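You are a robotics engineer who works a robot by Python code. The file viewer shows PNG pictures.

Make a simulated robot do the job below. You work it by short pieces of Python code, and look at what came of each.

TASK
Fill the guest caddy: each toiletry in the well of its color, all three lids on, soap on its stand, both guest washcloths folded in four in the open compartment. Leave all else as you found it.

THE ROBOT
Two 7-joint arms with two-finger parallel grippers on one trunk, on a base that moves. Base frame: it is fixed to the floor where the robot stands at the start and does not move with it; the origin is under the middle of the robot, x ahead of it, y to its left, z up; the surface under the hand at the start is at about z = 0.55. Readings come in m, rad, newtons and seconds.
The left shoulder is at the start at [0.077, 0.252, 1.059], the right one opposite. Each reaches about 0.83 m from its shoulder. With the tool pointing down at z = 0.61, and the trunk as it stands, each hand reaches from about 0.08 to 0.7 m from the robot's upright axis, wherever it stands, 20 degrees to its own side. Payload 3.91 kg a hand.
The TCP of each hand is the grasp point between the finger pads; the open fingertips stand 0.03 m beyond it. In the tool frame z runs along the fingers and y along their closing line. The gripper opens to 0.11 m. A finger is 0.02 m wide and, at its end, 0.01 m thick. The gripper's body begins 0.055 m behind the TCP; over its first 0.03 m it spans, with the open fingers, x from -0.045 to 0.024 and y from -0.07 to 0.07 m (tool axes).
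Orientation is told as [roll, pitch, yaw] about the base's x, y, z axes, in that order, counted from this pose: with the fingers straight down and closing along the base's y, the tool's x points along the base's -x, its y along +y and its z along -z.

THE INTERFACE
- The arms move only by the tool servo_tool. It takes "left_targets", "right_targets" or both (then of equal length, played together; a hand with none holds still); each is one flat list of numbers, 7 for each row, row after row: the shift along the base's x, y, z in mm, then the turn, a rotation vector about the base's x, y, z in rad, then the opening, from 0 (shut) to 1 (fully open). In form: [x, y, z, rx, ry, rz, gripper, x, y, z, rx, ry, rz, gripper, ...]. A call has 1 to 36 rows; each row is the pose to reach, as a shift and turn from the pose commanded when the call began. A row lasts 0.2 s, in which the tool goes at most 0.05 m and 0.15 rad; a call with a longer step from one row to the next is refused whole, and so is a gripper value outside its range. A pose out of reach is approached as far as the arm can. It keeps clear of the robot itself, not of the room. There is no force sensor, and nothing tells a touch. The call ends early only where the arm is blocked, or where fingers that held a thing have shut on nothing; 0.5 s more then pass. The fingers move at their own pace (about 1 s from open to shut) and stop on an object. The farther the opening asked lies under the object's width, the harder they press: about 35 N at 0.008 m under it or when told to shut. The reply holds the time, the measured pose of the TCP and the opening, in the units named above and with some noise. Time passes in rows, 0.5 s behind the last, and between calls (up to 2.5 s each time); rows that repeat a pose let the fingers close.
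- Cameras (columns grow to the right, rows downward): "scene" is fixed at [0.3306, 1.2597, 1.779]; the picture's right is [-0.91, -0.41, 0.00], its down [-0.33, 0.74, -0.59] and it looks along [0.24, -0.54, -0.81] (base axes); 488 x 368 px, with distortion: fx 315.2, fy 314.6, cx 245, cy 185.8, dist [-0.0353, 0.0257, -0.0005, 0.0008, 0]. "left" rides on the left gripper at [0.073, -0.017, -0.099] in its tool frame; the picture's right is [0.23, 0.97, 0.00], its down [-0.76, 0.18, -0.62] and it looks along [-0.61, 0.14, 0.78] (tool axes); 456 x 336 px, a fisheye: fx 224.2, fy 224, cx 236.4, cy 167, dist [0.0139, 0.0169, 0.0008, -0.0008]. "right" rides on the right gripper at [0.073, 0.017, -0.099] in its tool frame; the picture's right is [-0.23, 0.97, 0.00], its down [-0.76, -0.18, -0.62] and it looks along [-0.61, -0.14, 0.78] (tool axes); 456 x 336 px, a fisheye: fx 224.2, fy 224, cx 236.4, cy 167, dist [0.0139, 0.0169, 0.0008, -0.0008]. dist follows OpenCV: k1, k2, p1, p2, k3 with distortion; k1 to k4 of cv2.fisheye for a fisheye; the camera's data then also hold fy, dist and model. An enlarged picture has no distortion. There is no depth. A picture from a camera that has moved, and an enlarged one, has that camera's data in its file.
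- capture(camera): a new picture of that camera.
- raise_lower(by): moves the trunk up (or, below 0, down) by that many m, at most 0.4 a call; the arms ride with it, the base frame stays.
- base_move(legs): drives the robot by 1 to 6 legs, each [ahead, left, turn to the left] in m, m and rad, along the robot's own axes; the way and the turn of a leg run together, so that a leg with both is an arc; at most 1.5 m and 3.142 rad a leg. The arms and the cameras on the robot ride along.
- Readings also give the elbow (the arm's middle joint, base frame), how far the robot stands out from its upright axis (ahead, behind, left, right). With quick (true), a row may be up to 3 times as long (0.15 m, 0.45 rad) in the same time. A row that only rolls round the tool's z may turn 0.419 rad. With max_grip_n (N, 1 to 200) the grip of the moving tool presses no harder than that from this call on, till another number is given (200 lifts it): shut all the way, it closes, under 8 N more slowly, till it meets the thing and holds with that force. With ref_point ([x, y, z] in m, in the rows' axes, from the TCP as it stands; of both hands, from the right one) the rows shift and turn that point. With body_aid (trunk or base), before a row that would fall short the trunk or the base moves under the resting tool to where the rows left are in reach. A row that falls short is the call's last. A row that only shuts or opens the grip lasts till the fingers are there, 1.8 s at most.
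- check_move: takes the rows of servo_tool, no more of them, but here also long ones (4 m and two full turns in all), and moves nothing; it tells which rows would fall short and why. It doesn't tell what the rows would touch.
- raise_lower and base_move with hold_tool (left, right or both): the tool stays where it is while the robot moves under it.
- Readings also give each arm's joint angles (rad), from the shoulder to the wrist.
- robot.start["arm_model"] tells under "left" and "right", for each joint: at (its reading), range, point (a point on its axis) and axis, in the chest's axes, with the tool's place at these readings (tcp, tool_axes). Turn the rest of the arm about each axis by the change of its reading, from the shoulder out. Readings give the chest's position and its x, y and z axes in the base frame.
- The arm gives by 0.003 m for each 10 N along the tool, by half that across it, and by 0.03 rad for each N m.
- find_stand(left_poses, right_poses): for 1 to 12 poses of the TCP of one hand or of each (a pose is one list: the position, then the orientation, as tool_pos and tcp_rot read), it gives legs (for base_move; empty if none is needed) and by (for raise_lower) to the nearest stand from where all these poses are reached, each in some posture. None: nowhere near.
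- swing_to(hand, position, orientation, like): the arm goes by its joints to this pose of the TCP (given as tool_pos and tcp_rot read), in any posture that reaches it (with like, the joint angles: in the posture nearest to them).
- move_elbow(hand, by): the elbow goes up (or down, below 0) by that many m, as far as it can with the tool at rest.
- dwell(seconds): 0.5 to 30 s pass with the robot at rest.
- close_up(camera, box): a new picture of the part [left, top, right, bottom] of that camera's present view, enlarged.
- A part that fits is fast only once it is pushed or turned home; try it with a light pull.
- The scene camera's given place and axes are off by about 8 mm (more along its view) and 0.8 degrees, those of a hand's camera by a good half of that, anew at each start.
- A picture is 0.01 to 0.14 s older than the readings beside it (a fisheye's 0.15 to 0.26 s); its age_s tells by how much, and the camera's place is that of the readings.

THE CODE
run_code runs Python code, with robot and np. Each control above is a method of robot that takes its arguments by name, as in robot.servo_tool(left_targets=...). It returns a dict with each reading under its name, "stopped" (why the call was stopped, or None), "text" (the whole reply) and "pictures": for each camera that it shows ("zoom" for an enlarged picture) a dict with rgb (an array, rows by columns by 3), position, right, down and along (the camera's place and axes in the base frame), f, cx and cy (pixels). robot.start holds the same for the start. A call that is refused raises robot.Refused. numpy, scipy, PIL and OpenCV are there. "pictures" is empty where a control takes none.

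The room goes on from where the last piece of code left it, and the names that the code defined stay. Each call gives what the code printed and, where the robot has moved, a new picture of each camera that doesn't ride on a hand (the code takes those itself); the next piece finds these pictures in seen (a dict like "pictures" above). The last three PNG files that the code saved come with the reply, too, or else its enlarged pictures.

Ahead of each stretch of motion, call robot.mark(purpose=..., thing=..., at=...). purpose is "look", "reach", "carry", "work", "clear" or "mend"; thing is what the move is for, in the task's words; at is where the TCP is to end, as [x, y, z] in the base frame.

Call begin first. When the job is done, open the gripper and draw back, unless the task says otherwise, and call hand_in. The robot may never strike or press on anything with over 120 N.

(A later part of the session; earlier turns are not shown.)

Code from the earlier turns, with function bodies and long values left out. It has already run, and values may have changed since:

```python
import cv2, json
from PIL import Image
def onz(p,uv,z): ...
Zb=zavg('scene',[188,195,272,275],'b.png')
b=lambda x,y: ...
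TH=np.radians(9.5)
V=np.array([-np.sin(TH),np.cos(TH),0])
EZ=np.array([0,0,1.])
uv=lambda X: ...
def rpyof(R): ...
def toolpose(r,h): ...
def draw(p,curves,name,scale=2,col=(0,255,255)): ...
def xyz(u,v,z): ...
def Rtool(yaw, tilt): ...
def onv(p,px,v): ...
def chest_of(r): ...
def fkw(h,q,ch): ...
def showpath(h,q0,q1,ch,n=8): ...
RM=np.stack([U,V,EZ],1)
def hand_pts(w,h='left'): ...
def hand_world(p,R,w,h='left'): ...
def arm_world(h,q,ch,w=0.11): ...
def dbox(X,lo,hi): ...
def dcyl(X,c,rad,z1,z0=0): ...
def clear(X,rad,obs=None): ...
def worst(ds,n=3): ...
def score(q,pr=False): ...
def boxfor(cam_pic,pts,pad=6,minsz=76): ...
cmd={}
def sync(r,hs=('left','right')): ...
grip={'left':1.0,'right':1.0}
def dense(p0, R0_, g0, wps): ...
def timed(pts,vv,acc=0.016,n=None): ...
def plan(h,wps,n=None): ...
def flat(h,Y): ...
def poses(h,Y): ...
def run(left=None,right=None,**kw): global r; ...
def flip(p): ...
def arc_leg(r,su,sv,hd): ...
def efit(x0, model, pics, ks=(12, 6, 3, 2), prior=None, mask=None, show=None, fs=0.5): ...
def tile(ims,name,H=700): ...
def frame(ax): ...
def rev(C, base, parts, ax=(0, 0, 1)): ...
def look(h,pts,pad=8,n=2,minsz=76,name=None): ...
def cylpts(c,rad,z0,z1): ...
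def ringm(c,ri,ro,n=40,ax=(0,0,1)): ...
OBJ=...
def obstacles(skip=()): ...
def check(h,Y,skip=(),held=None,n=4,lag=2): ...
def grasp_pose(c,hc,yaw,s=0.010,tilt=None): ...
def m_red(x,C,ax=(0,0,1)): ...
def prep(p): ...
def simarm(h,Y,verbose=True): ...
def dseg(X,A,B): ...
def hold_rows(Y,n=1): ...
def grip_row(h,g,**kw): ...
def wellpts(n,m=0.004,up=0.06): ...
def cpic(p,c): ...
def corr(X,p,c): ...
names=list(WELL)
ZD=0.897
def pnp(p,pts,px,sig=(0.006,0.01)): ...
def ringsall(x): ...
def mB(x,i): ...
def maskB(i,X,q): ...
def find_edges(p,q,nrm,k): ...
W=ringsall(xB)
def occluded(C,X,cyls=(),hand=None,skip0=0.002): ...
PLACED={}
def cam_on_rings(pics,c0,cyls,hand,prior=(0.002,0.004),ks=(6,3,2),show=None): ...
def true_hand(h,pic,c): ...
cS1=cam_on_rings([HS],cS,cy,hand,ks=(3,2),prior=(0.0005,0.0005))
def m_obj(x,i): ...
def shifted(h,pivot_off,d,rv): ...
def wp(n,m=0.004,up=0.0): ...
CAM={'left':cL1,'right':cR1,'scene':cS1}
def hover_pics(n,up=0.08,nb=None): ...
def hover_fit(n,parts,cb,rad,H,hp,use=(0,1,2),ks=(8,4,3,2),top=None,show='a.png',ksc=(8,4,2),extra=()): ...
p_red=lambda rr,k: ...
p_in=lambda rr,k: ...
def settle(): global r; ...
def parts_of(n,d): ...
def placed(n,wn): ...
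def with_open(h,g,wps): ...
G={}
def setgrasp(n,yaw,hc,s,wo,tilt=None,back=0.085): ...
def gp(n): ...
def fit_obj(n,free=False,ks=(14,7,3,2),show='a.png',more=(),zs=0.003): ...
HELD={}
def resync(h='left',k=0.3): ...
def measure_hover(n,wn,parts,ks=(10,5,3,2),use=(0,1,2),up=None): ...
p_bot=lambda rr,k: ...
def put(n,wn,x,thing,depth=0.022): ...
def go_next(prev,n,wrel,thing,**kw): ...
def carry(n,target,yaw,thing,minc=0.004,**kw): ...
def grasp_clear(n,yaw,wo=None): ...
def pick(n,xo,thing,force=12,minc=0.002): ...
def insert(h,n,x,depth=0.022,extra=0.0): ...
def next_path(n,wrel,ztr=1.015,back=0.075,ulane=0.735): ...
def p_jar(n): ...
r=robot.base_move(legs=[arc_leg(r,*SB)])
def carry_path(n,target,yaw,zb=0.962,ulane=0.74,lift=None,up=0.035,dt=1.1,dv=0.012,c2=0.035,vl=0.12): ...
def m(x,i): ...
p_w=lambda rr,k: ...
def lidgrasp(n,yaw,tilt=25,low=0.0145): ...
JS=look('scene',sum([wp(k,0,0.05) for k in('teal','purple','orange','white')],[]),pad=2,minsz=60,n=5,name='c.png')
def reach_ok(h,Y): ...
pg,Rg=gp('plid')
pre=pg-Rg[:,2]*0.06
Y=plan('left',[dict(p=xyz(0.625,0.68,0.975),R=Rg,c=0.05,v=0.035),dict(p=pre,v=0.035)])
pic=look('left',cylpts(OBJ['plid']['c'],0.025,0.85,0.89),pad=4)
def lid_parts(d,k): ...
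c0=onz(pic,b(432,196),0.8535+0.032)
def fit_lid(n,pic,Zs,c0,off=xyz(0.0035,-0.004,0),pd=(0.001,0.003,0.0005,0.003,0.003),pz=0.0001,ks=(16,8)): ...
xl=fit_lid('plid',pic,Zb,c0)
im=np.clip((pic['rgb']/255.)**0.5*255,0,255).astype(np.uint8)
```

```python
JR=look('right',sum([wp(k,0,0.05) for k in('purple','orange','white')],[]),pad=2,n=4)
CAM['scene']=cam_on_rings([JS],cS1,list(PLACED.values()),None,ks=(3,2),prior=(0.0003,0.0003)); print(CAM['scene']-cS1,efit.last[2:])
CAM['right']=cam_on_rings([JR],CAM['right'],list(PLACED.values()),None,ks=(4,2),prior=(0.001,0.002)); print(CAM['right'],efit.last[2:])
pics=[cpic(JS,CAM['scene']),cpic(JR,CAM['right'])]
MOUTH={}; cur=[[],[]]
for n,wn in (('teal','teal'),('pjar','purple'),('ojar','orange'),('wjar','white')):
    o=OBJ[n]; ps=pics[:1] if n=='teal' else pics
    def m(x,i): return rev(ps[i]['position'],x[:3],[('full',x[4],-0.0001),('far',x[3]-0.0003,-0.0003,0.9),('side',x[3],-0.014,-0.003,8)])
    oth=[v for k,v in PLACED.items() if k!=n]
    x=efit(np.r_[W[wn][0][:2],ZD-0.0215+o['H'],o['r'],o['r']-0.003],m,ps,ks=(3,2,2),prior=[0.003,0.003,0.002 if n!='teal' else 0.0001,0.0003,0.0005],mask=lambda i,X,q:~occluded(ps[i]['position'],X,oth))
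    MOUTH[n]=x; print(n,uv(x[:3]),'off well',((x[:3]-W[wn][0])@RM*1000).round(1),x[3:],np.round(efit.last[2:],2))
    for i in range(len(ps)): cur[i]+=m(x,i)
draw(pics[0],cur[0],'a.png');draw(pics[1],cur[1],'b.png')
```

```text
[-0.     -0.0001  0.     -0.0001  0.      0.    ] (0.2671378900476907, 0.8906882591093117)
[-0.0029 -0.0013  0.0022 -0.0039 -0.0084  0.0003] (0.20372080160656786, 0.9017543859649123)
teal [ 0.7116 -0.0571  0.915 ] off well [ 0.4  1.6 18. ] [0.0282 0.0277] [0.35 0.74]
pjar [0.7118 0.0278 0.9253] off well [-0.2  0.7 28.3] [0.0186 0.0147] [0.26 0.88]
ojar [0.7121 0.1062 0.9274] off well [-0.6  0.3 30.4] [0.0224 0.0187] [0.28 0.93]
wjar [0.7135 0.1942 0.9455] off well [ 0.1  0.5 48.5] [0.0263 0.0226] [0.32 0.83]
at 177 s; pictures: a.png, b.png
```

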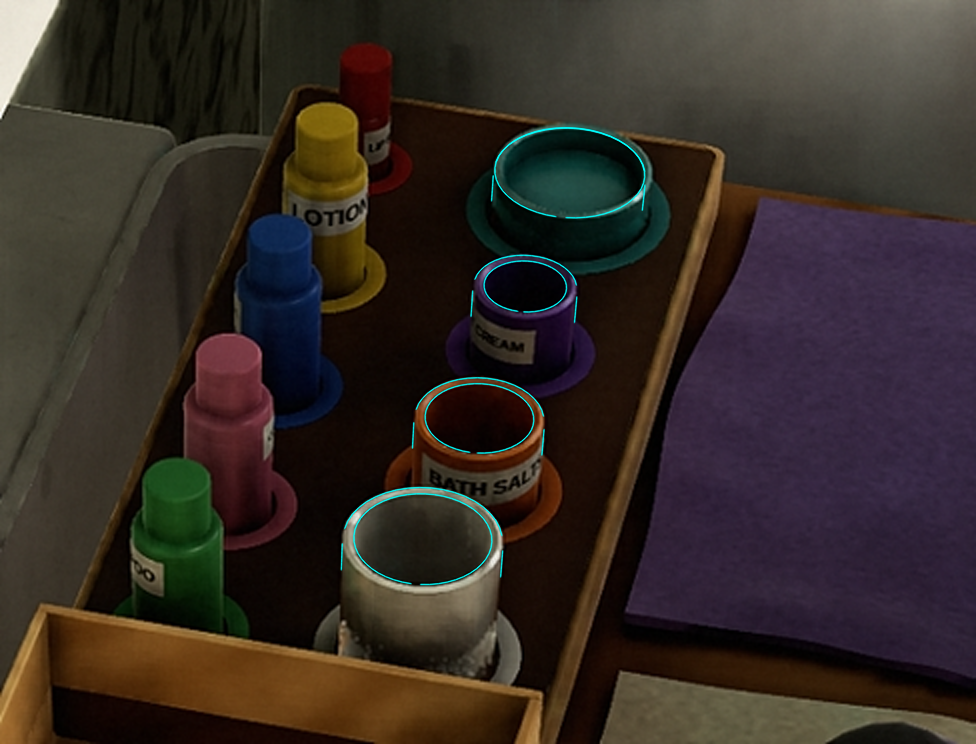

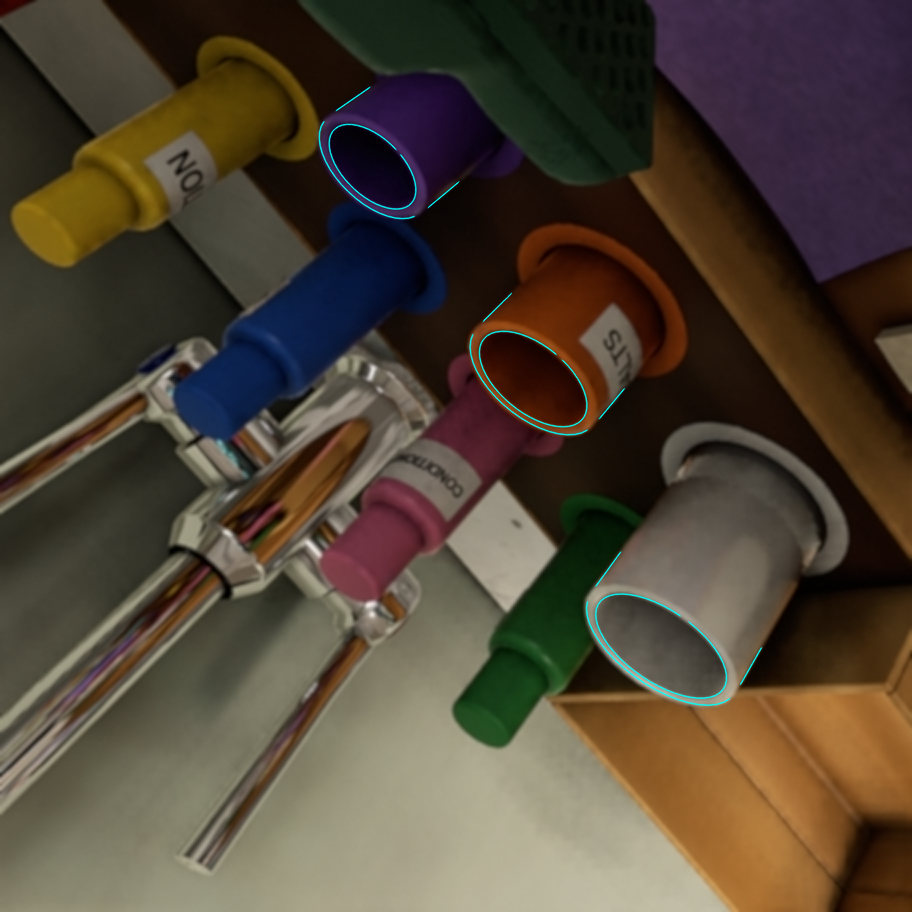

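```python
for n,H in (('pjar',0.05),('ojar',0.052),('wjar',0.07)):
    OBJ[n]['H']=H; PLACED[n]=(np.r_[MOUTH[n][:2],MOUTH[n][2]-H],OBJ[n]['r'],H); OBJ[n]['c']=PLACED[n][0]+xyz(0.0015,-0.003,0.0115)
LD=dict(z0=0.007,th=0.006,kh=0.018,rk=0.008)
def setlid(n,xl):
    o=OBJ[n]; top=xl[2]+xl[7]; o['d']=np.array([o['d'][0],0.031,0.008,0.007,0.013]); o['H']=0.031; o['r']=o['d'][0]
    return np.r_[xl[:2],top-0.013]
def carry_lid(n,target,yaw,thing,zb=0.977,ulane=0.725):
    pc,Rc=cmd['left']; Rh=Rtool(yaw,G[n]['tilt']+0.9); ph=target-Rh@HELD[n]; hb=-(Rh@HELD[n])[2]; u1=uv(pc);u2=uv(ph); y0=G[n]['yaw']; ztr=zb+hb
    wps=[dict(p=pc+EZ*0.012,v=0.022,c=0.0),dict(p=pc+EZ*0.06,v=0.04,c=0.04),dict(p=xyz(ulane+0.015,0.58,ztr-0.025),R=Rtool(0.5*y0+0.5*yaw,G[n]['tilt']),c=0.12),
      dict(p=xyz(ulane,0.33,ztr),R=Rtool(0.1*y0+0.9*yaw,G[n]['tilt']),c=0.1),dict(p=xyz(u2[0],u2[1]+0.012,max(ztr-0.008,u2[2]+0.018)),R=Rh,c=0.03),dict(p=ph+EZ*0.008,c=0.008),dict(p=ph,v=0.015)]
    Y=plan('left',wps); w_=check('left',Y,skip=(n,),held=(HELD[n],OBJ[n]['r']),n=5); assert w_[0][1]>0.004 and reach_ok('left',Y)
    ob=obstacles((n,)); m=worst([clear(np.array(cylpts(p+R@HELD[n],OBJ[n]['r'],(p+R@HELD[n])[2],(p+R@HELD[n])[2]+0.01))@RM,0,ob) for p,R,w in poses('left',Y)[3:-4]],1); assert m[0][1]>0.006,m
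    robot.mark(purpose='carry',thing=thing,at=ph.tolist()); run(left=Y); settle()
OBJ['plid']['d'][0]=0.019; c=setlid('plid',xl); c[2]-=0.001
lidgrasp('plid',30,tilt=38,low=0.016)
pick('plid',c,'purple lid',force=20)
carry_lid('plid',MOUTH['pjar'][:3]+xyz(0.0015,-0.002,0.012)+EZ*0.006,-20,'purple lid to the purple jar')
def lid_pics(jn):
    c=MOUTH[jn][:3]; wn={'pjar':'purple','ojar':'orange','wjar':'white','teal':'teal'}[jn]; pts=np.array(cylpts(c,OBJ[jn]['r']+0.005,c[2]-0.02,c[2]+0.035)); sh=-CAM['left'][:3]
    nb=sorted(names,key=lambda k:np.linalg.norm(W[k][0]-c))[:4]; allw=np.array(sum([wp(k,0) for k in nb],[]))
    return look('left',pts+sh,pad=4,n=3),look('left',np.r_[allw,pts]+sh,pad=4),look('scene',np.r_[allw,pts],pad=2,minsz=60,n=5),look('right',np.r_[pts,wp(wn,0),wp('orange',0),wp('white',0)],pad=2,n=4)
hp=lid_pics('pjar')
def bright(p,g=0.6): return np.clip((p['rgb']/255.)**g*255,0,255).astype(np.uint8)
tile([bright(hp[0]),bright(hp[1])],'a.png');tile([bright(hp[2]),bright(hp[3])],'b.png')
```

```text
hand clearance [('plid', 0.004), ('tray', 0.019), ('washer', 0.02), ('wlid', 0.085)] 
left rows 6 t 179.8 tcp [0.6199 0.7622 0.9009] err mm [-0.1 -0.  -0.1] rot [ 0.005 -0.     0.003] w 0.0147 elbow [0.22 0.77 1.09] q [-0.7   0.77  0.71  2.1   0.46 -1.08  0.97]
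held [ 0.0191 -0.0003  0.0431]
hand clearance [('tray', 0.022), ('pjar', 0.023), ('washer', 0.023), ('wjar', 0.031), ('ojar', 0.035)] ('held', [('tray', 0.006), ('pjar', 0.007), ('washer', 0.007), ('wjar', 0.015), ('comp', 0.027)])
left rows 22 t 185.2 tcp [0.7014 0.0303 0.9891] err mm [-0.5  0.1  0.2] rot [-0.    -0.002  0.002] w 0.0147 elbow [0.53 0.36 1.04] q [ 1.09 -0.02 -0.97  1.47  0.15 -1.6   0.96]
at 186 s; pictures: scene, a.png, b.png
```

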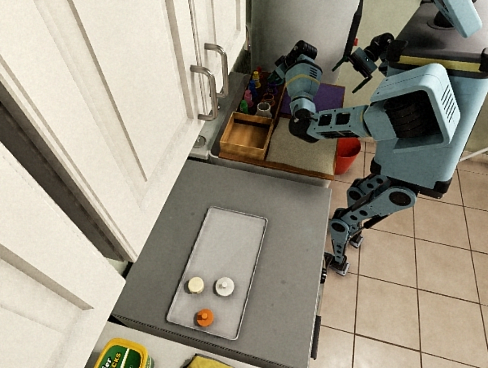

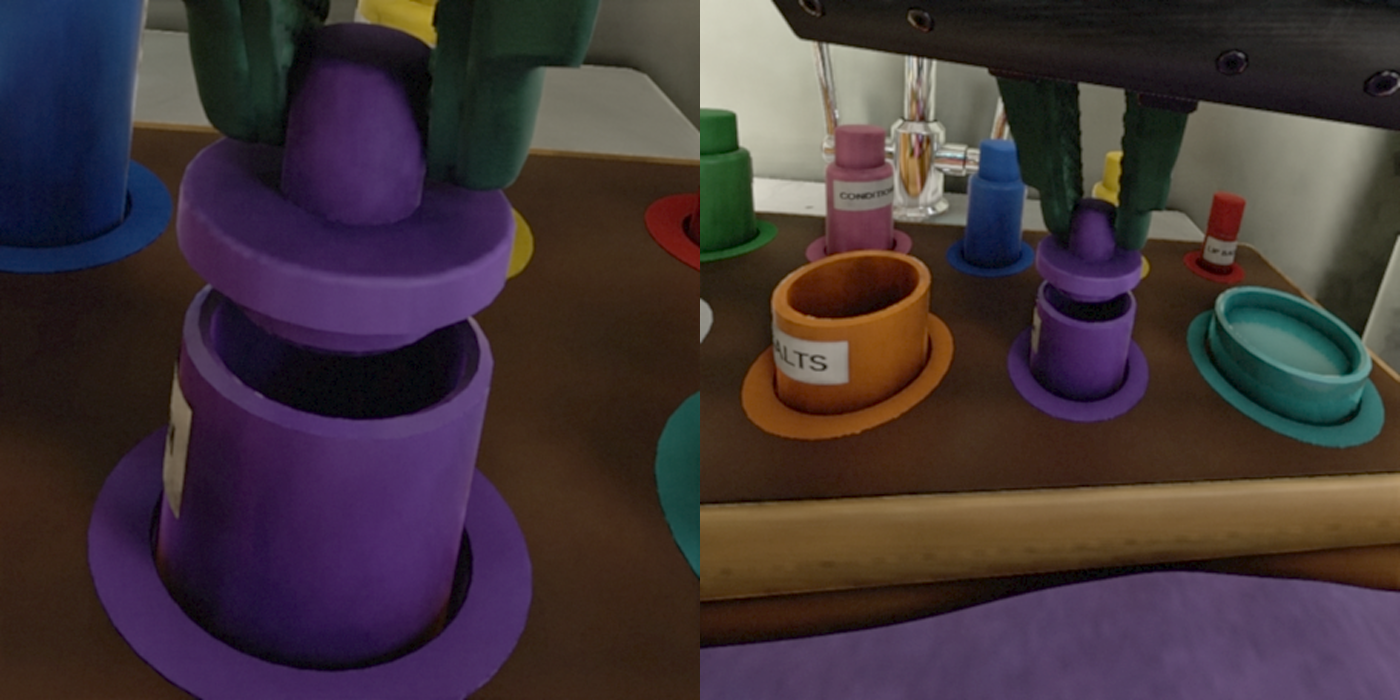

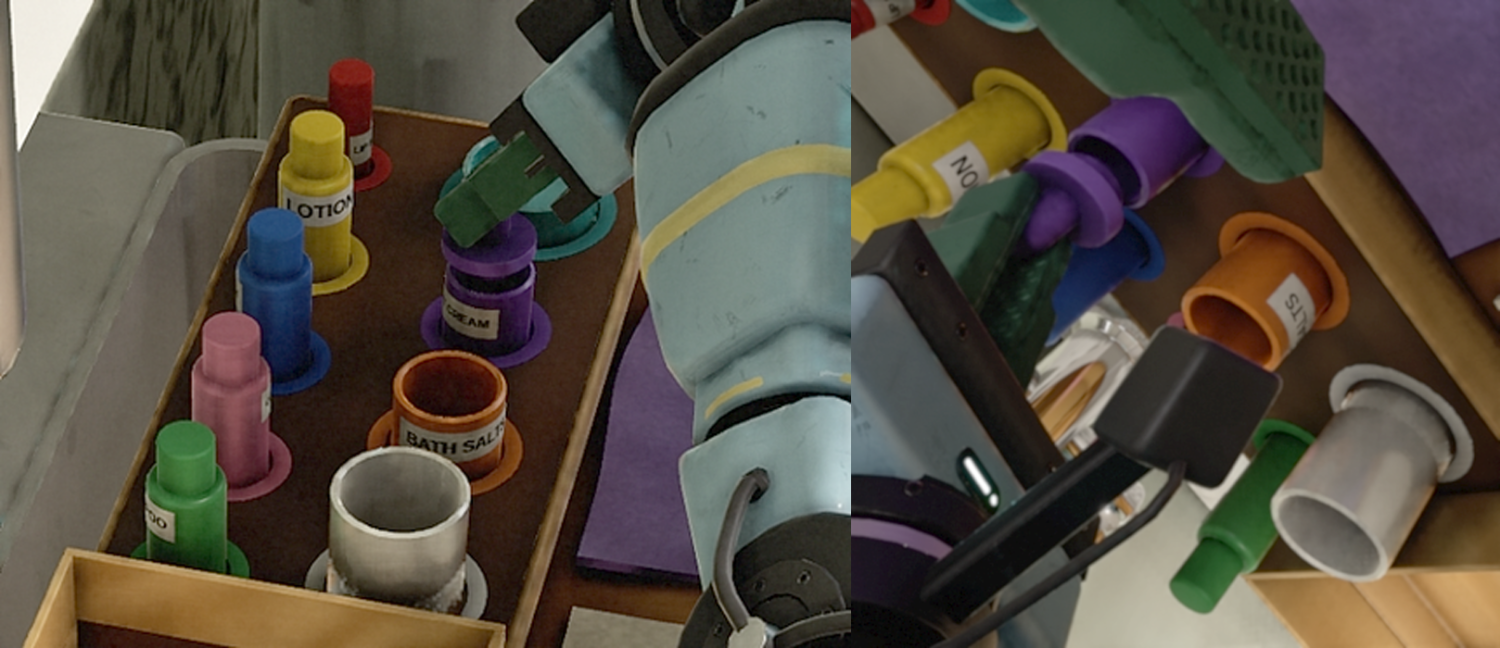

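```python
def fit_cams(hp,cy):
    HL,HW,HS,HR=hp; hand=true_hand('left',HW,CAM['left'])
    CAM['left']=cam_on_rings([HW],CAM['left'],cy,hand,ks=(8,4,2)); CAM['left']=cam_on_rings([HW,HL],CAM['left'],cy,hand,ks=(3,2)); q1=efit.last[2:]
    hand=true_hand('left',HW,CAM['left'])
    CAM['scene']=cam_on_rings([HS],cS1,cy,hand,ks=(2,2),prior=(0.0002,0.0002)); q2=efit.last[2:]
    CAM['right']=cam_on_rings([HR],CAM['right'],cy,hand,ks=(3,2),prior=(0.0005,0.001)); q3=efit.last[2:]
    print('cams',np.round([q1,q2,q3],2).tolist(),'told-true',(toolpose(r,'left')[0]-hand[0])@RM)
    return [cpic(HL,CAM['left']),cpic(HS,CAM['scene']),cpic(HR,CAM['right'])],hand
def lid_fit(n,jn,hp,c0=None,use=(0,1,2),ks=(10,5,3,2),held=True):
    hand=true_hand('left',hp[1],CAM['left']); rr=OBJ[n]['r']
    cb=hand[0]+hand[1]@HELD[n] if c0 is None else c0-EZ*0.007
    allp,hand=fit_cams(hp,list(PLACED.values())+[(cb,rr+0.002,0.015)]); pics=[allp[i] for i in use]
    cb=hand[0]+hand[1]@HELD[n]+EZ*0.007 if c0 is None else c0
    def m(x,i): return rev(pics[i]['position'],x[:3],[('near',x[3]-0.0002,0.0002,0.92),('side',x[3],0.0012,0.0048,5),('far',x[3]-0.0003,0.0058,0.95)]+([('side',0.008,0.0075,0.0095,3)] if use[i]==0 else []),(x[4],x[5],1))
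    def mk(i,X,q): return ~occluded(pics[i]['position'],X,[(cb+EZ*0.009,0.0065,0.015)] ,hand if held else None,skip0=0.003)|(np.linalg.norm((X-cb)[:,:2],axis=1)<0.011)
    x=efit(np.r_[cb,rr,0,0],m,pics,ks=ks,prior=[0.01,0.01,0.01,0.0002,0.01,0.01],mask=mk,show='a.png')
    print('lid',uv(x[:3]),'r',round(x[3],5),'tilt',x[4:],np.round(efit.last[2:],2),'to mouth mm',((MOUTH[jn][:3]-x[:3])@RM*1000).round(2),'pred diff',((x[:3]-cb)@RM*1000).round(1))
    draw(allp[0],rev(allp[0]['position'],MOUTH[jn][:3],[('near',MOUTH[jn][4],0,0.95),('side',OBJ[jn]['r'],-0.02,-0.001)]),'b.png',1.5)
    return x,hand
x,hand=lid_fit('plid','pjar',hp)
```

```text
cams [[0.28, 0.92], [0.23, 0.86], [0.27, 0.89]] told-true [ 0.0008 -0.0029  0.0122]
lid [0.713  0.0289 0.937 ] r 0.01928 tilt [0.0095 0.0037] [0.17 0.95] to mouth mm [ -1.17  -1.1  -11.69] pred diff [ 1.6 -0.6 -0.8]
at 186 s; pictures: a.png, b.png
```

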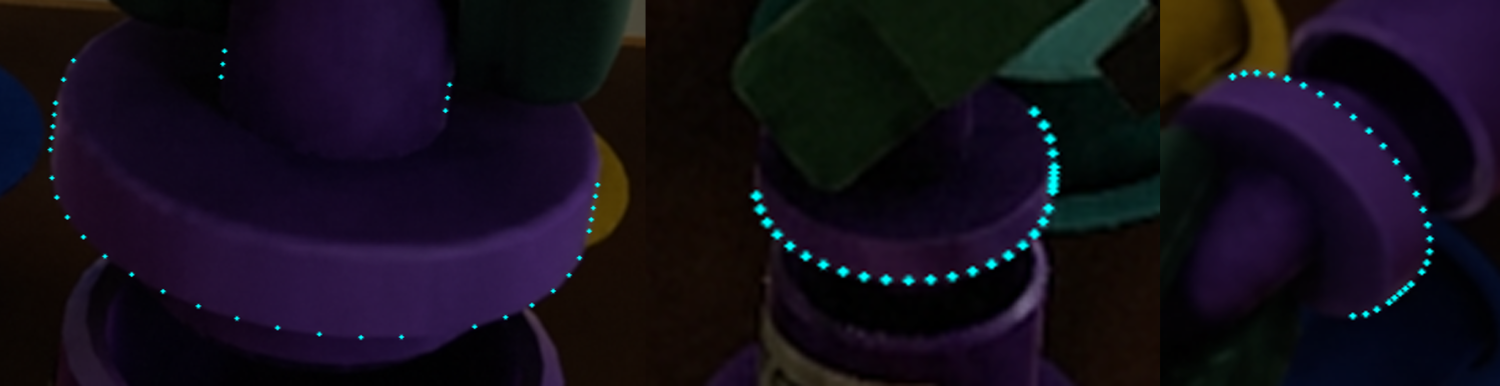

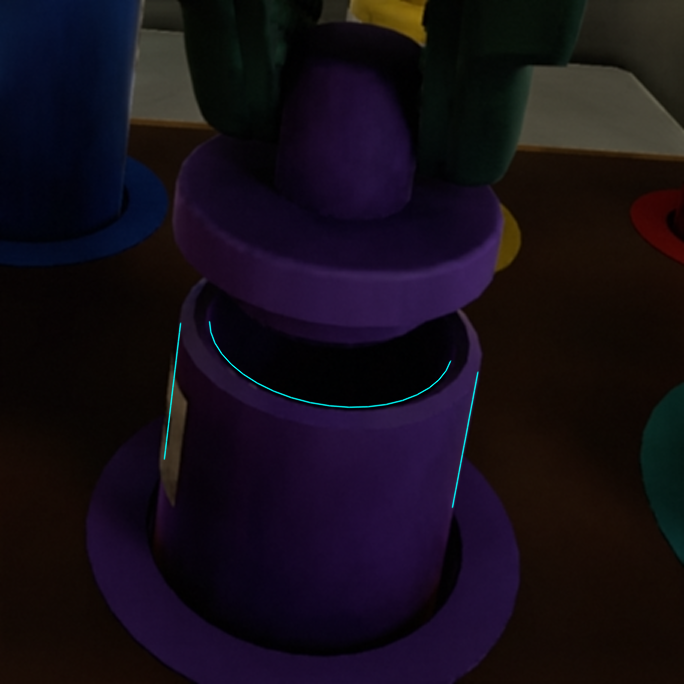

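```python
def lower_lid(jn,x,over=0.0005):
    d=MOUTH[jn][:3]-x[:3]; p0=cmd['left'][0]; dl=np.r_[d[:2],0]; h=-d[2]
    zs=[0.3*(h-0.009),h-0.009,h-0.0075,h-0.005,h-0.0025,h-0.0005+over*0.5,h+over]; fr=[0.7,1,1,1,1,1,1]
    return np.array([np.r_[p0+dl*f-EZ*z,0,0,0,0] for z,f in zip(zs,fr)])
e0=toolpose(r,'left')[0]-cmd['left'][0]
Y=lower_lid('pjar',x); robot.mark(purpose='carry',thing='purple lid onto the purple jar',at=Y[-1,:3].tolist()); run(left=Y); settle()
print('held up',((toolpose(r,'left')[0]-cmd['left'][0]-e0)@RM*1000).round(1))
hp=lid_pics('pjar'); x2,hand=lid_fit('plid','pjar',hp,ks=(5,3,2)); tile([bright(hp[0]),bright(hp[3])],'c.png')
```

```text
left rows 7 t 187.3 tcp [0.701  0.0293 0.977 ] err mm [0.2 0.1 0.3] rot [-0.    -0.002  0.004] w 0.0147 elbow [0.53 0.36 1.04] q [ 1.08 -0.03 -0.98  1.45  0.13 -1.57  0.97]
held up [ 0.6 -0.2  0.4]
cams [[0.26, 0.92], [0.25, 0.87], [0.26, 0.9]] told-true [ 0.0008 -0.0031  0.0123]
lid [0.712  0.0277 0.9249] r 0.01925 tilt [0.0145 0.0022] [0.36 0.82] to mouth mm [-0.21  0.07  0.4 ] pred diff [ 1.2 -0.7 -1. ]
at 188 s; pictures: scene, a.png, b.png, c.png
```

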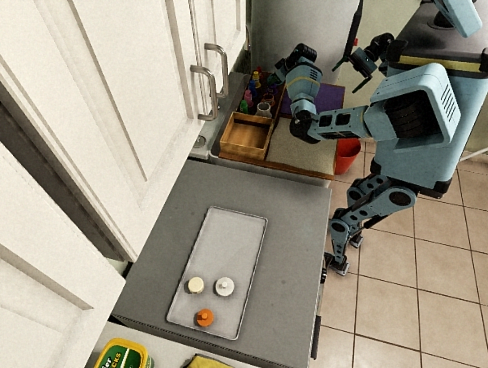

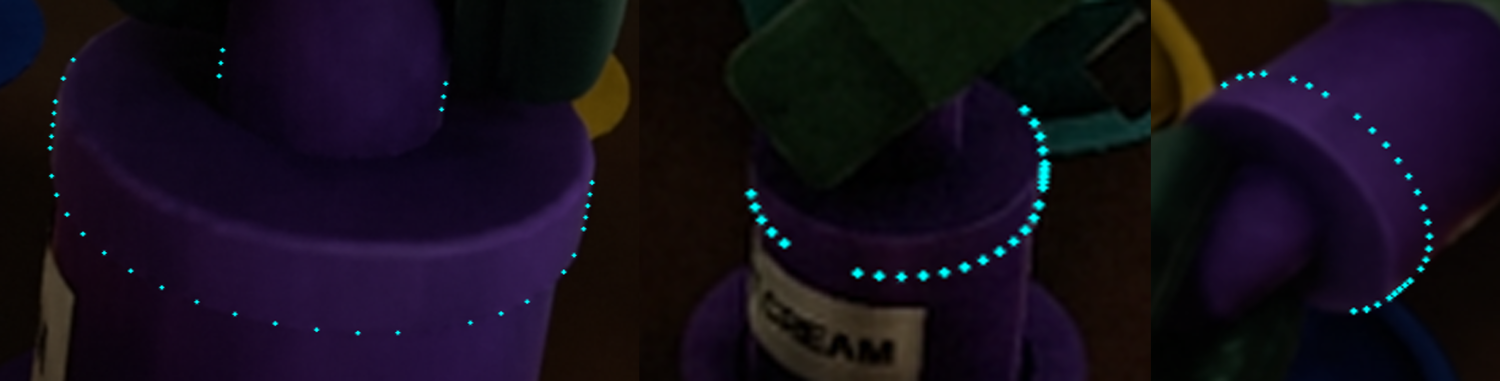

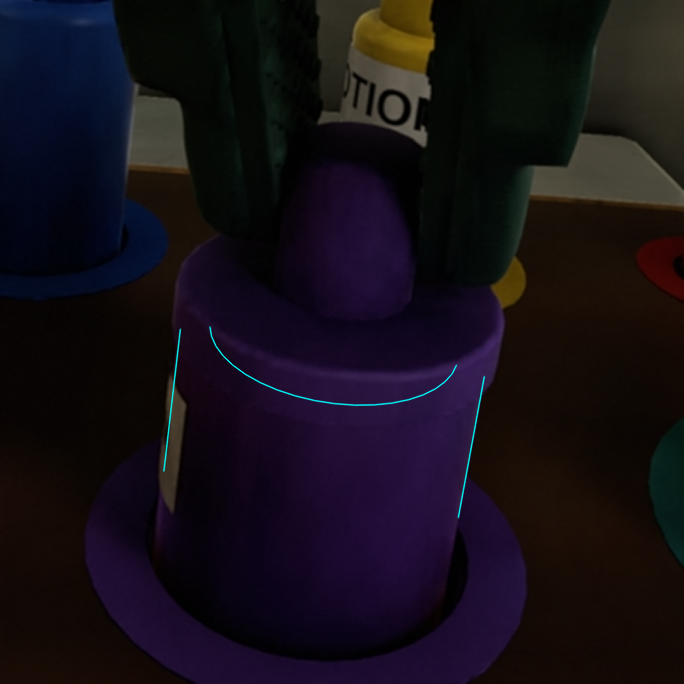

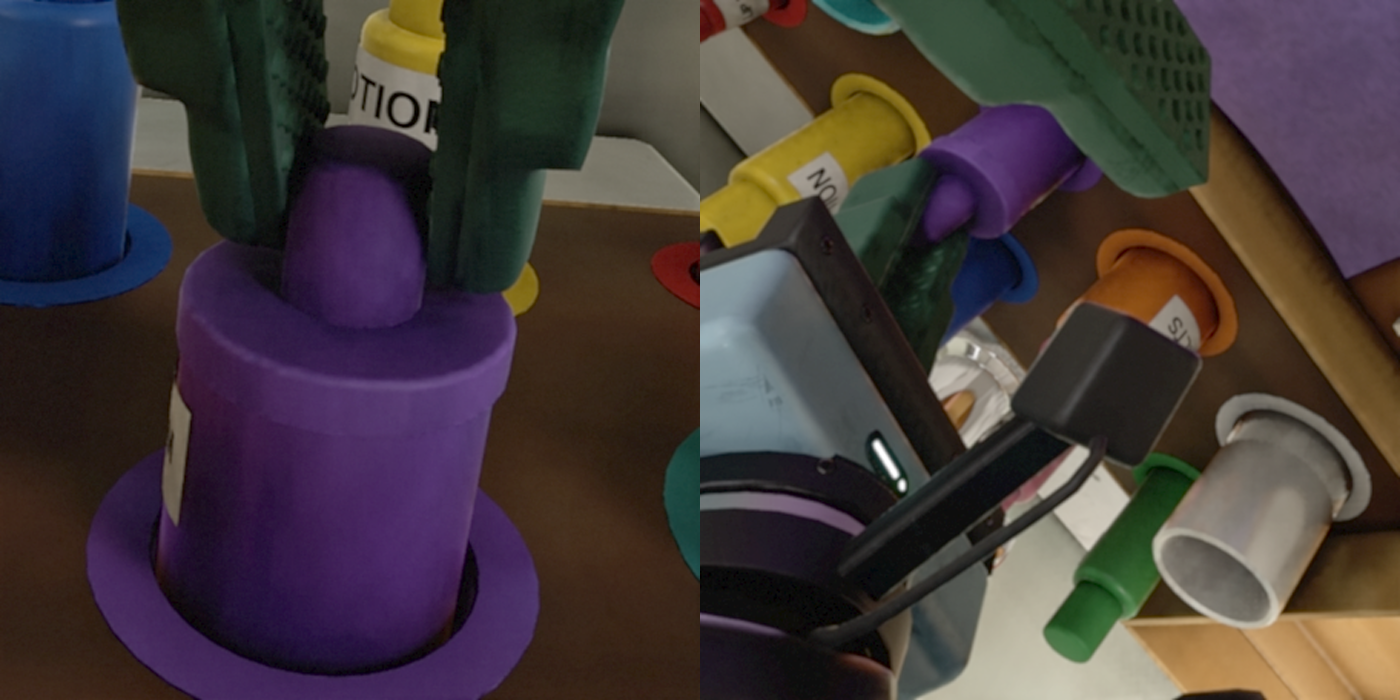

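```python
def zrows(zs,g=0.0): 
    p0=cmd['left'][0]; return np.array([np.r_[p0+EZ*z,0,0,0,g] for z in zs])
pseat=cmd['left'][0].copy()
robot.mark(purpose='work',thing='purple lid, pressed home',at=pseat.tolist())
run(left=zrows([-0.003,-0.007,-0.010,-0.011,-0.011]),max_grip_n=30)
print('held up',((toolpose(r,'left')[0]-cmd['left'][0]-e0)@RM*1000).round(1))
pp=look('left',np.array(cylpts(MOUTH['pjar'][:3],0.023,0.9,0.96))-CAM['left'][:3],pad=4,n=1)
assert not r['stopped']
robot.mark(purpose='work',thing='purple lid, light pull',at=(pseat+EZ*0.0035).tolist())
run(left=zrows([0.004,0.009,0.0125,0.0145])); settle()
hp=lid_pics('pjar'); tile([bright(pp),bright(hp[0])],'c.png'); x3,hand=lid_fit('plid','pjar',hp,ks=(8,4,2))
```

```text
left rows 5 t 188.9 tcp [0.6999 0.0292 0.9764] err mm [-0.8  0.  10.7] rot [-0.002 -0.017  0.004] w 0.0145 elbow [0.53 0.36 1.03] q [ 1.07 -0.03 -0.98  1.45  0.12 -1.56  0.98]
held up [-0.3 -0.5 10.9]
left rows 4 t 190.0 tcp [0.7011 0.0297 0.9803] err mm [0.4 0.5 0.1] rot [ 0.001 -0.002  0.004] w 0.0145 elbow [0.53 0.36 1.04] q [ 1.08 -0.03 -0.97  1.46  0.13 -1.58  0.96]
cams [[0.29, 0.92], [0.25, 0.85], [0.3, 0.88]] told-true [ 0.001  -0.003   0.0121]
lid [0.7124 0.0282 0.9289] r 0.01923 tilt [ 0.0058 -0.0083] [0.21 0.97] to mouth mm [-0.55 -0.4  -3.53] pred diff [ 1.3 -0.4 -0.6]
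at 191 s; pictures: scene, c.png, a.png, b.png
```

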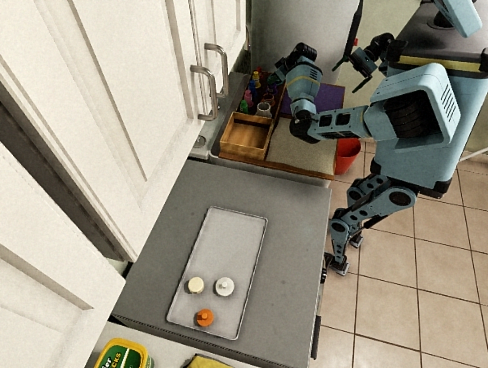

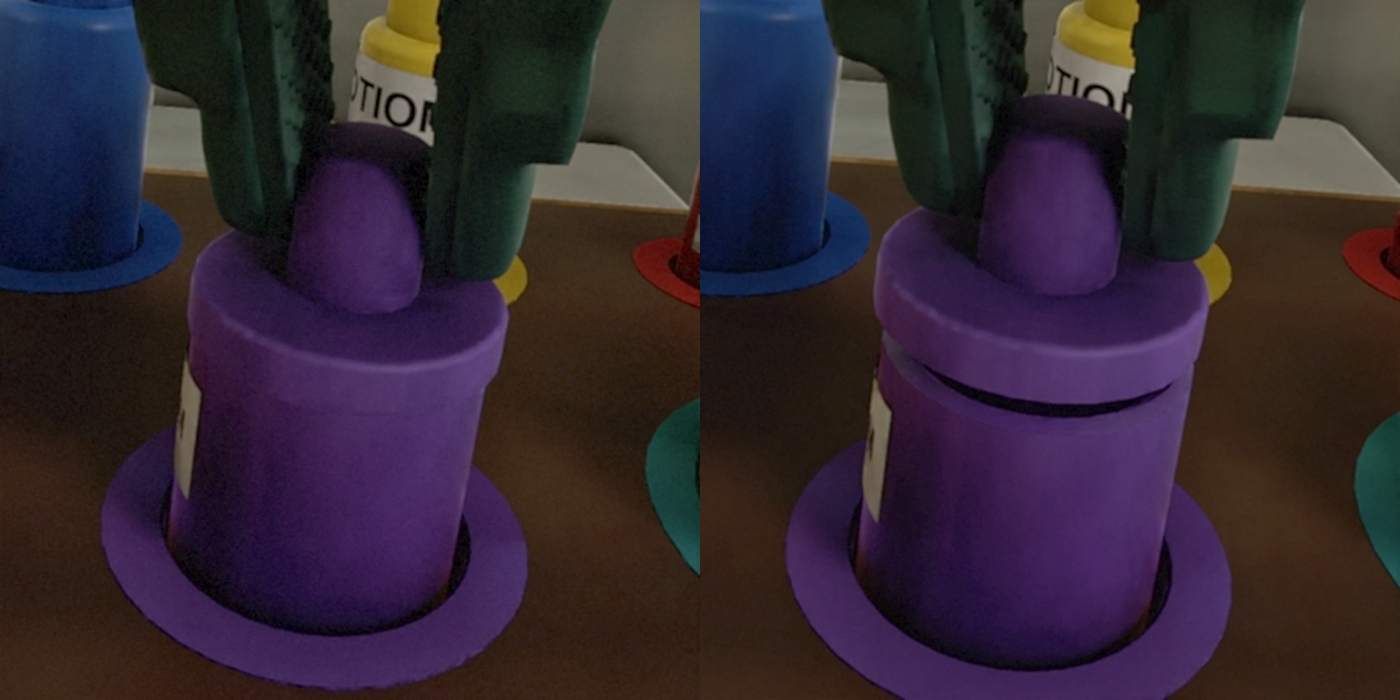

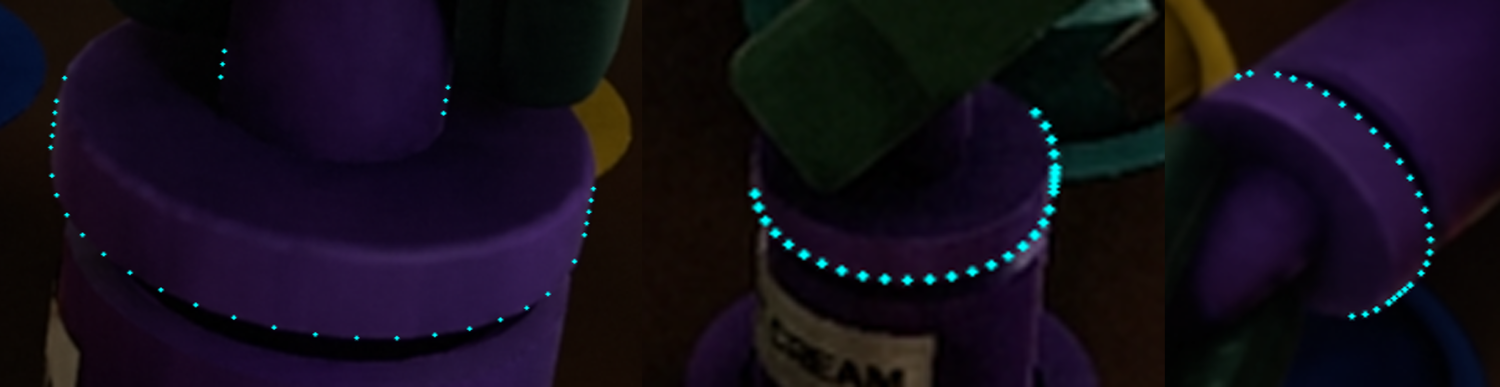

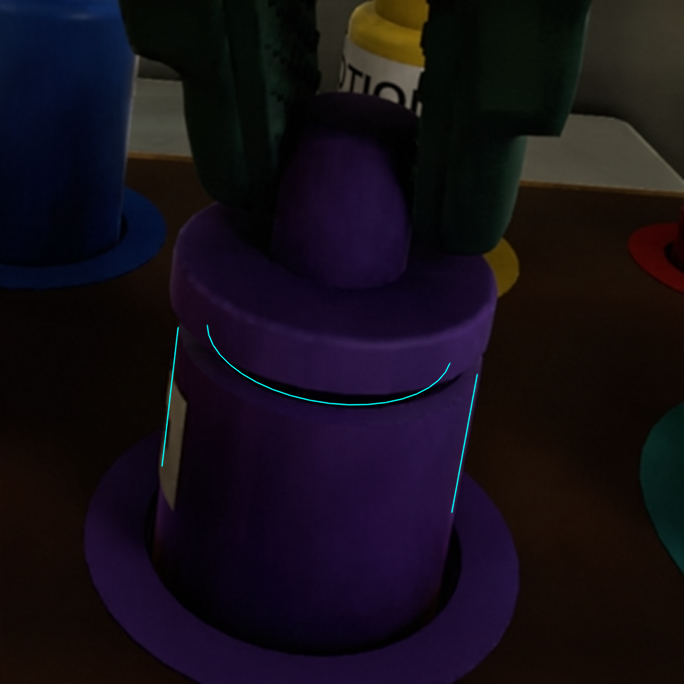

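```python
robot.mark(purpose='carry',thing='purple lid onto the purple jar',at=pseat.tolist())
dl=np.r_[(MOUTH['pjar'][:3]-x3[:3])[:2],0]*0.6; Y=zrows([-0.0015,-0.0035,-0.0045]); Y[:,:3]+=dl; run(left=Y)
def lid_done(n,jn):
    OBJ[n]['c']=MOUTH[jn][:3]-EZ*0.007+xyz(0.001,-0.003,0.012); PLACED[n]=(MOUTH[jn][:3].copy(),OBJ[n]['r'],0.006); PLACED[n+'k']=(MOUTH[jn][:3].copy(),0.008,0.024)
lid_done('plid','pjar')
def next_path(n,wrel,ztr=1.02,back=0.04,ulane=0.725):
    p0,R0_=cmd['left']; pg,Rg=gp(n); pre=pg-Rg[:,2]*G[n]['back']; dv=-R0_[:,2]+EZ*1.0; dv/=np.linalg.norm(dv)
    p1=p0+dv*back; u1=uv(p1);u2=uv(pre); y0=np.degrees(rpyof(R0_)[2]-TH); q=pre-Rg[:,2]*0.025; y1=G[n]['yaw']
    wps=[dict(p=p1,v=0.025,c=0.02),dict(p=xyz(u1[0],u1[1]+0.04,max(ztr,u1[2]+0.003)),c=0.03),dict(p=xyz(ulane,0.36,max(ztr-0.01,1.01)),R=Rtool(0.75*y0+0.25*y1,38),g=G[n]['wo']/0.11,c=0.1),
         dict(p=xyz(ulane,0.60,1.0),R=Rtool(0.4*y0+0.6*y1,38),c=0.12),dict(p=q,R=Rg,c=0.06),dict(p=pre)]
    return with_open('left',wrel/0.11,wps),pg
def go_next(prev,n,wrel,thing,**kw):
    Y,pg=next_path(n,wrel,**kw); w_=check('left',Y,n=5); assert w_[0][1]>0.001 and reach_ok('left',Y)
    robot.mark(purpose='clear',thing=prev,at=Y[4,:3].tolist()); run(left=Y[:1])
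    robot.mark(purpose='reach',thing=thing,at=pg.tolist()); run(left=Y[1:]); settle()
for n,rr in(('olid',0.023),('wlid',0.027)):
    OBJ[n]['d']=np.array([rr,0.031,0.008,0.007,0.013]); OBJ[n]['H']=0.031; OBJ[n]['r']=rr; OBJ[n]['c']+=V*0.001
lidgrasp('olid',46,tilt=38,low=0.016); G['olid']['back']=0.06
go_next('purple lid','olid',0.034,'orange lid')
pic=look('left',cylpts(OBJ['olid']['c'],0.028,0.85,0.89),pad=4); draw(pic,rev(pic['position'],OBJ['olid']['c'],parts_of('olid',OBJ['olid']['d'])),'b.png',1.5)
JS=look('scene',sum([wp(k,0,0.05) for k in('teal','purple','orange','white')],[]),pad=2,minsz=60,n=3,name='c.png')
```

```text
left rows 3 t 191.5 tcp [0.7005 0.0293 0.9766] err mm [0.1 0.3 0.9] rot [-0.001 -0.005  0.003] w 0.0145 elbow [0.53 0.36 1.03] q [ 1.07 -0.03 -0.97  1.46  0.13 -1.57  0.97]
hand clearance [('plid', 0.003), ('pjar', 0.01), ('wjar', 0.028), ('ojar', 0.032), ('deck', 0.037)] 
left rows 1 t 192.0 tcp [0.7004 0.0291 0.9756] err mm [ 0.   0.2 -0.1] rot [-0.001 -0.005  0.003] w 0.0345 elbow [0.53 0.36 1.03] q [ 1.07 -0.03 -0.98  1.46  0.13 -1.57  0.97]
left rows 25 t 197.5 tcp [0.6659 0.9662 0.9472] err mm [0.1 0.6 0.1] rot [-0.004  0.001 -0.003] w 0.0405 elbow [0.3  0.77 1.08] q [-0.4   0.91  0.93  1.45  0.68 -1.11  0.58]
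at 198 s; pictures: scene, b.png, c.png
```

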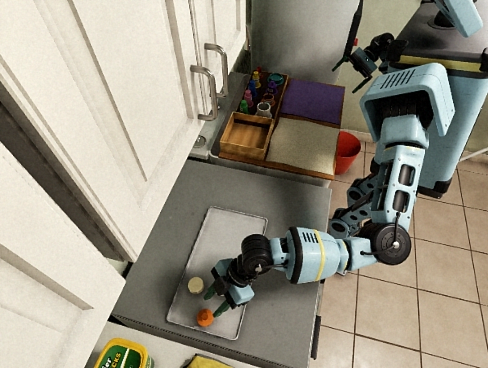

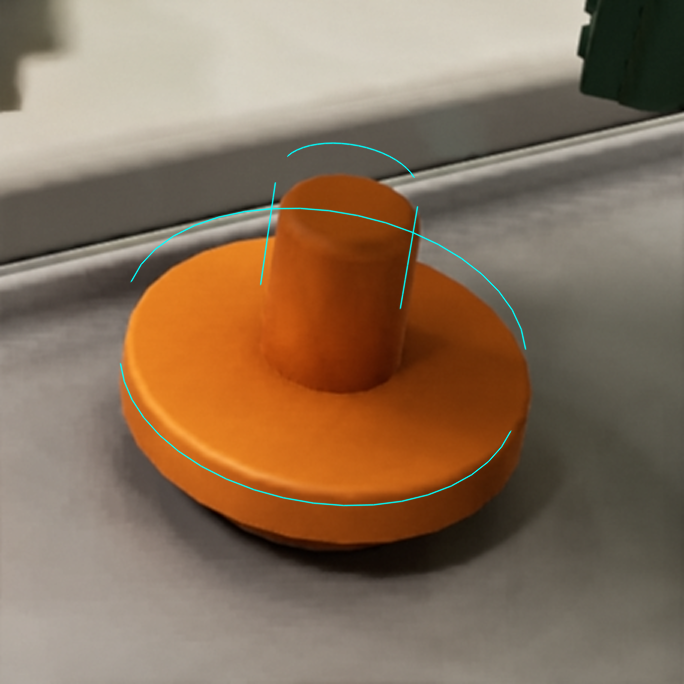

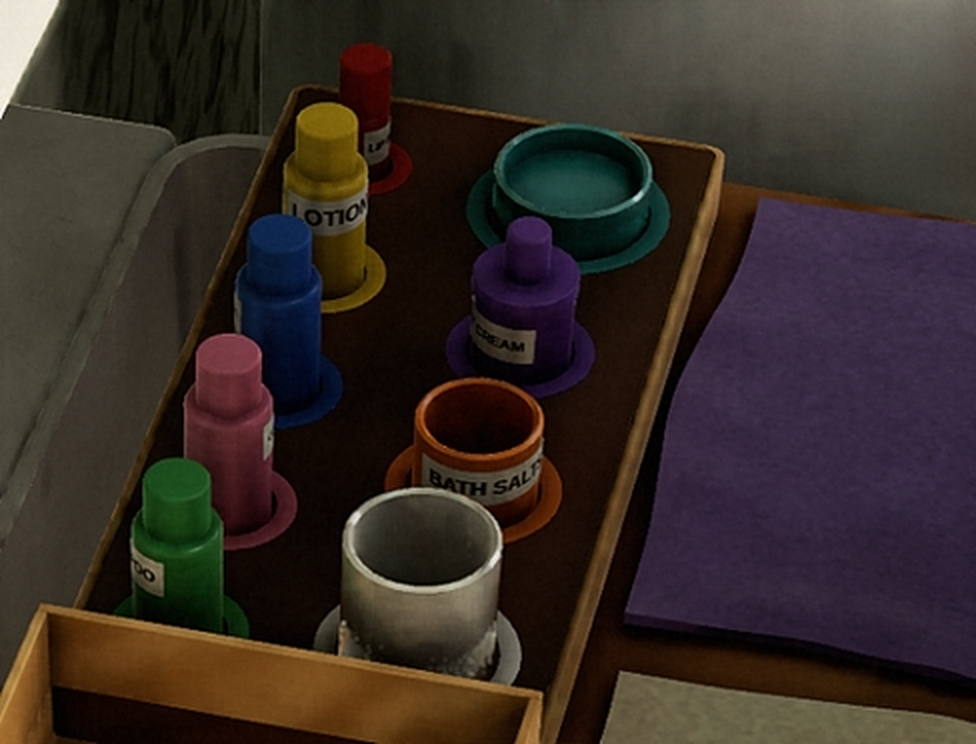

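```python
def fit_lid1(n,pic,px,z=0.853):
    o=OBJ[n]; c0=onz(pic,px,z+0.031); c0[2]=z
    m=lambda x,i:rev(pic['position'],x[:3],lid_parts(x[3:8],0))
    mk=lambda i,X,q:~occluded(pic['position'],X,[(c0+EZ*0.0135,0.0075,0.015)],None)|(X[:,2]>c0[2]+0.0155)
    x=efit(np.r_[c0,o['d']+np.array([0.0002,0,0,0,0])],m,[pic],ks=(10,5,3,2),prior=[0.01,0.01,0.002,0.00002,0.0005,0.0003,0.0003,0.00002],mask=mk,show='c.png')
    print(n,uv(x[:3]),x[3:],np.round(efit.last[2:],2)); return x
xl=fit_lid1('olid',pic,(349/1.5,211/1.5))
assert abs(xl[2]-0.853)<0.003
pick('olid',xl,'orange lid',force=20)
carry_lid('olid',MOUTH['ojar'][:3]+xyz(0.0005,-0.0035,0.0118)+EZ*0.006,-12,'orange lid to the orange jar')
hp=lid_pics('ojar'); x,hand=lid_fit('olid','ojar',hp)
```

```text
olid [0.6994 0.9981 0.8512] [0.0232 0.0311 0.0078 0.0071 0.013 ] [0.21 0.97]
hand clearance [('olid', 0.003), ('tray', 0.015), ('washer', 0.016), ('soap', 0.038)] 
left rows 6 t 200.8 tcp [0.6914 0.99   0.8968] err mm [ 0.4 -0.2 -0.2] rot [0.    0.005 0.003] w 0.0147 elbow [0.34 0.77 1.08] q [-0.25  0.98  0.72  1.17  0.7  -0.93  0.55]
held [ 0.019  -0.0003  0.043 ]
hand clearance [('tray', 0.018), ('washer', 0.019), ('ojar', 0.023), ('wjar', 0.028), ('plid', 0.034)] ('held', [('tray', 0.002), ('washer', 0.003), ('ojar', 0.006), ('wjar', 0.013), ('comp', 0.028)])
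left rows 25 t 206.2 tcp [0.7009 0.1056 0.9901] err mm [ 0.3 -0.  -0.5] rot [ 0.002 -0.     0.001] w 0.0147 elbow [0.54 0.41 1.02] q [ 1.02  0.13 -0.94  1.7   0.13 -1.74  1.06]
cams [[0.26, 0.88], [0.27, 0.92], [0.29, 0.92]] told-true [ 0.0017 -0.0029  0.0113]
lid [0.712  0.1056 0.9384] r 0.02334 tilt [0.0101 0.0041] [0.25 0.99] to mouth mm [  0.1    0.59 -11.05] pred diff [ 1.6 -0.5 -1.8]
at 207 s; pictures: scene, c.png, a.png, b.png
```

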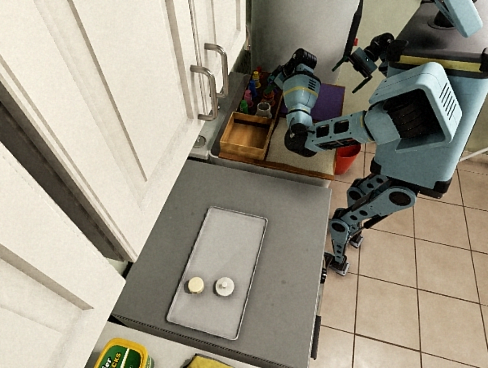

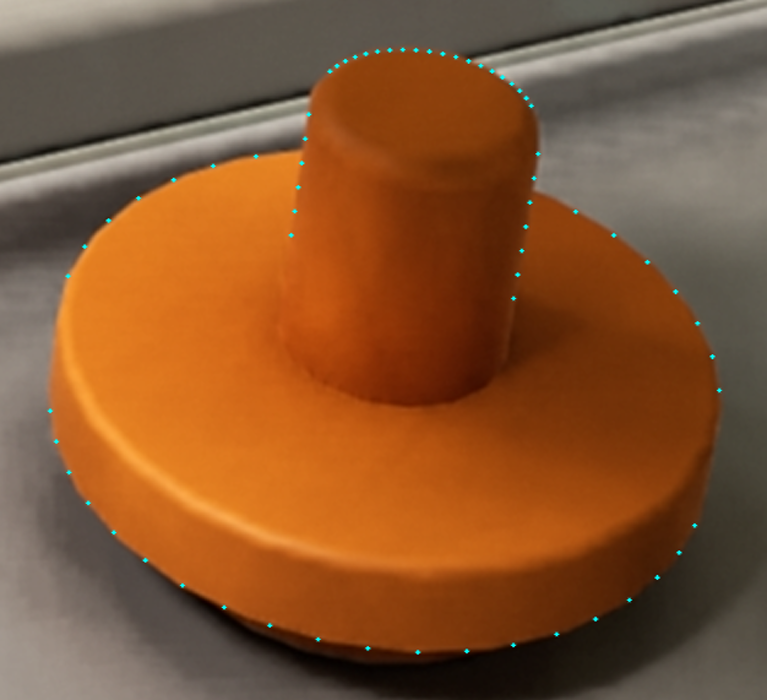

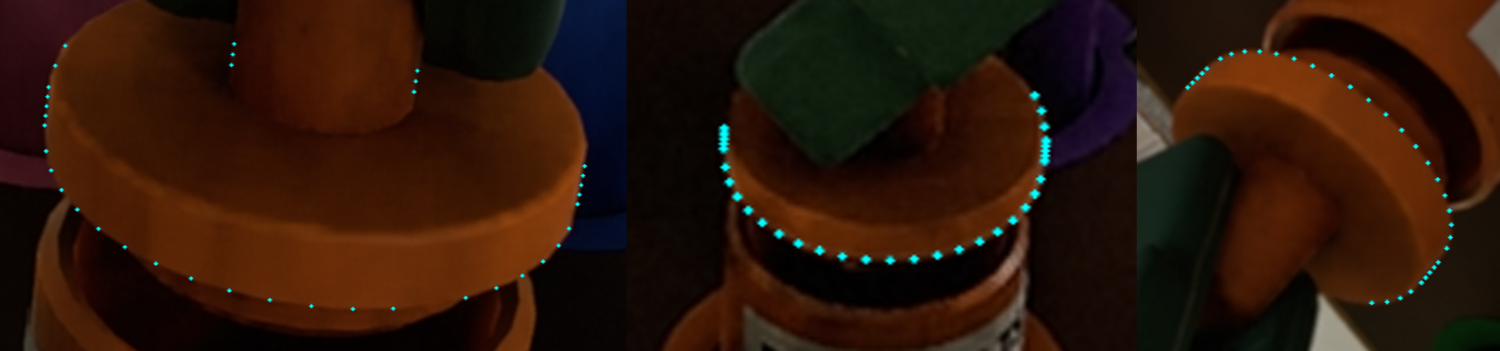

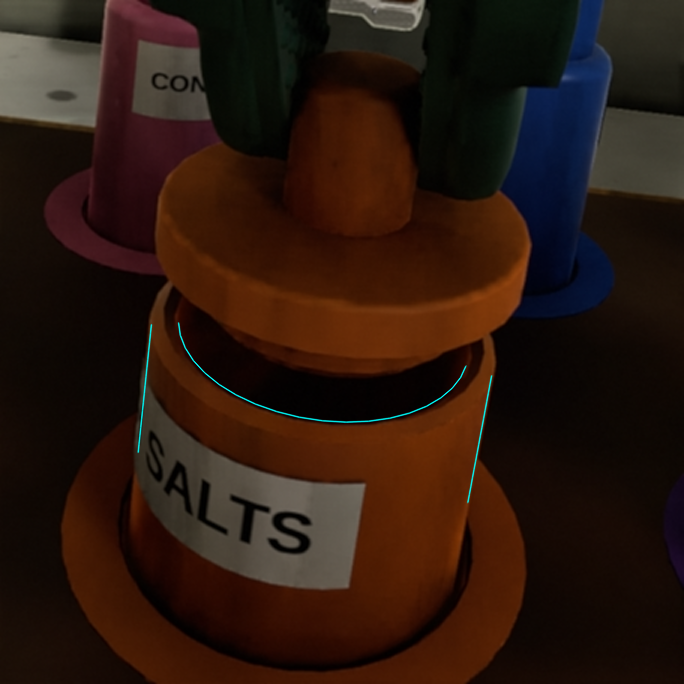

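```python
e0=toolpose(r,'left')[0]-cmd['left'][0]
Y=lower_lid('ojar',x); robot.mark(purpose='carry',thing='orange lid onto the orange jar',at=Y[-1,:3].tolist()); run(left=Y)
print('held up',((toolpose(r,'left')[0]-cmd['left'][0]-e0)@RM*1000).round(1)); pseat=cmd['left'][0].copy()
robot.mark(purpose='work',thing='orange lid, pressed home',at=pseat.tolist())
run(left=zrows([-0.004,-0.009,-0.012,-0.0135,-0.0135]),max_grip_n=35)
print('held up',((toolpose(r,'left')[0]-cmd['left'][0]-e0)@RM*1000).round(1)); assert not r['stopped']
pp=look('left',np.array(cylpts(MOUTH['ojar'][:3],0.027,0.9,0.96))-CAM['left'][:3],pad=4,n=1)
robot.mark(purpose='work',thing='orange lid, light pull',at=(pseat+EZ*0.003).tolist())
run(left=zrows([0.005,0.011,0.015,0.0165])); settle()
hp=lid_pics('ojar'); tile([bright(pp),bright(hp[0])],'c.png'); x3,hand=lid_fit('olid','ojar',hp,ks=(8,4,2))
```

```text
left rows 7 t 208.3 tcp [0.7012 0.106  0.9791] err mm [ 0.4 -0.1  0.1] rot [ 0.002 -0.     0.001] w 0.0147 elbow [0.53 0.41 1.02] q [ 1.    0.13 -0.95  1.7   0.12 -1.72  1.06]
held up [ 0.2 -0.3  0.5]
left rows 5 t 209.4 tcp [0.7003 0.1062 0.9781] err mm [-0.5  0.  12.6] rot [-0.004 -0.019  0.001] w 0.0145 elbow [0.53 0.42 1.02] q [ 1.    0.14 -0.96  1.7   0.1  -1.7   1.06]
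held up [-0.6 -0.2 13. ]
left rows 4 t 211.1 tcp [0.7005 0.106  0.9814] err mm [-0.3 -0.1 -0.6] rot [ 0.001 -0.002  0.001] w 0.0145 elbow [0.53 0.41 1.02] q [ 1.    0.13 -0.95  1.7   0.12 -1.73  1.05]
cams [[0.27, 0.89], [0.25, 0.92], [0.28, 0.92]] told-true [ 0.0017 -0.0032  0.0114]
lid [0.711  0.1063 0.9299] r 0.02336 tilt [ 0.0136 -0.0054] [0.25 0.9 ] to mouth mm [ 1.07 -0.09 -2.54] pred diff [ 0.9 -0.4 -1.5]
at 212 s; pictures: scene, c.png, a.png, b.png
```

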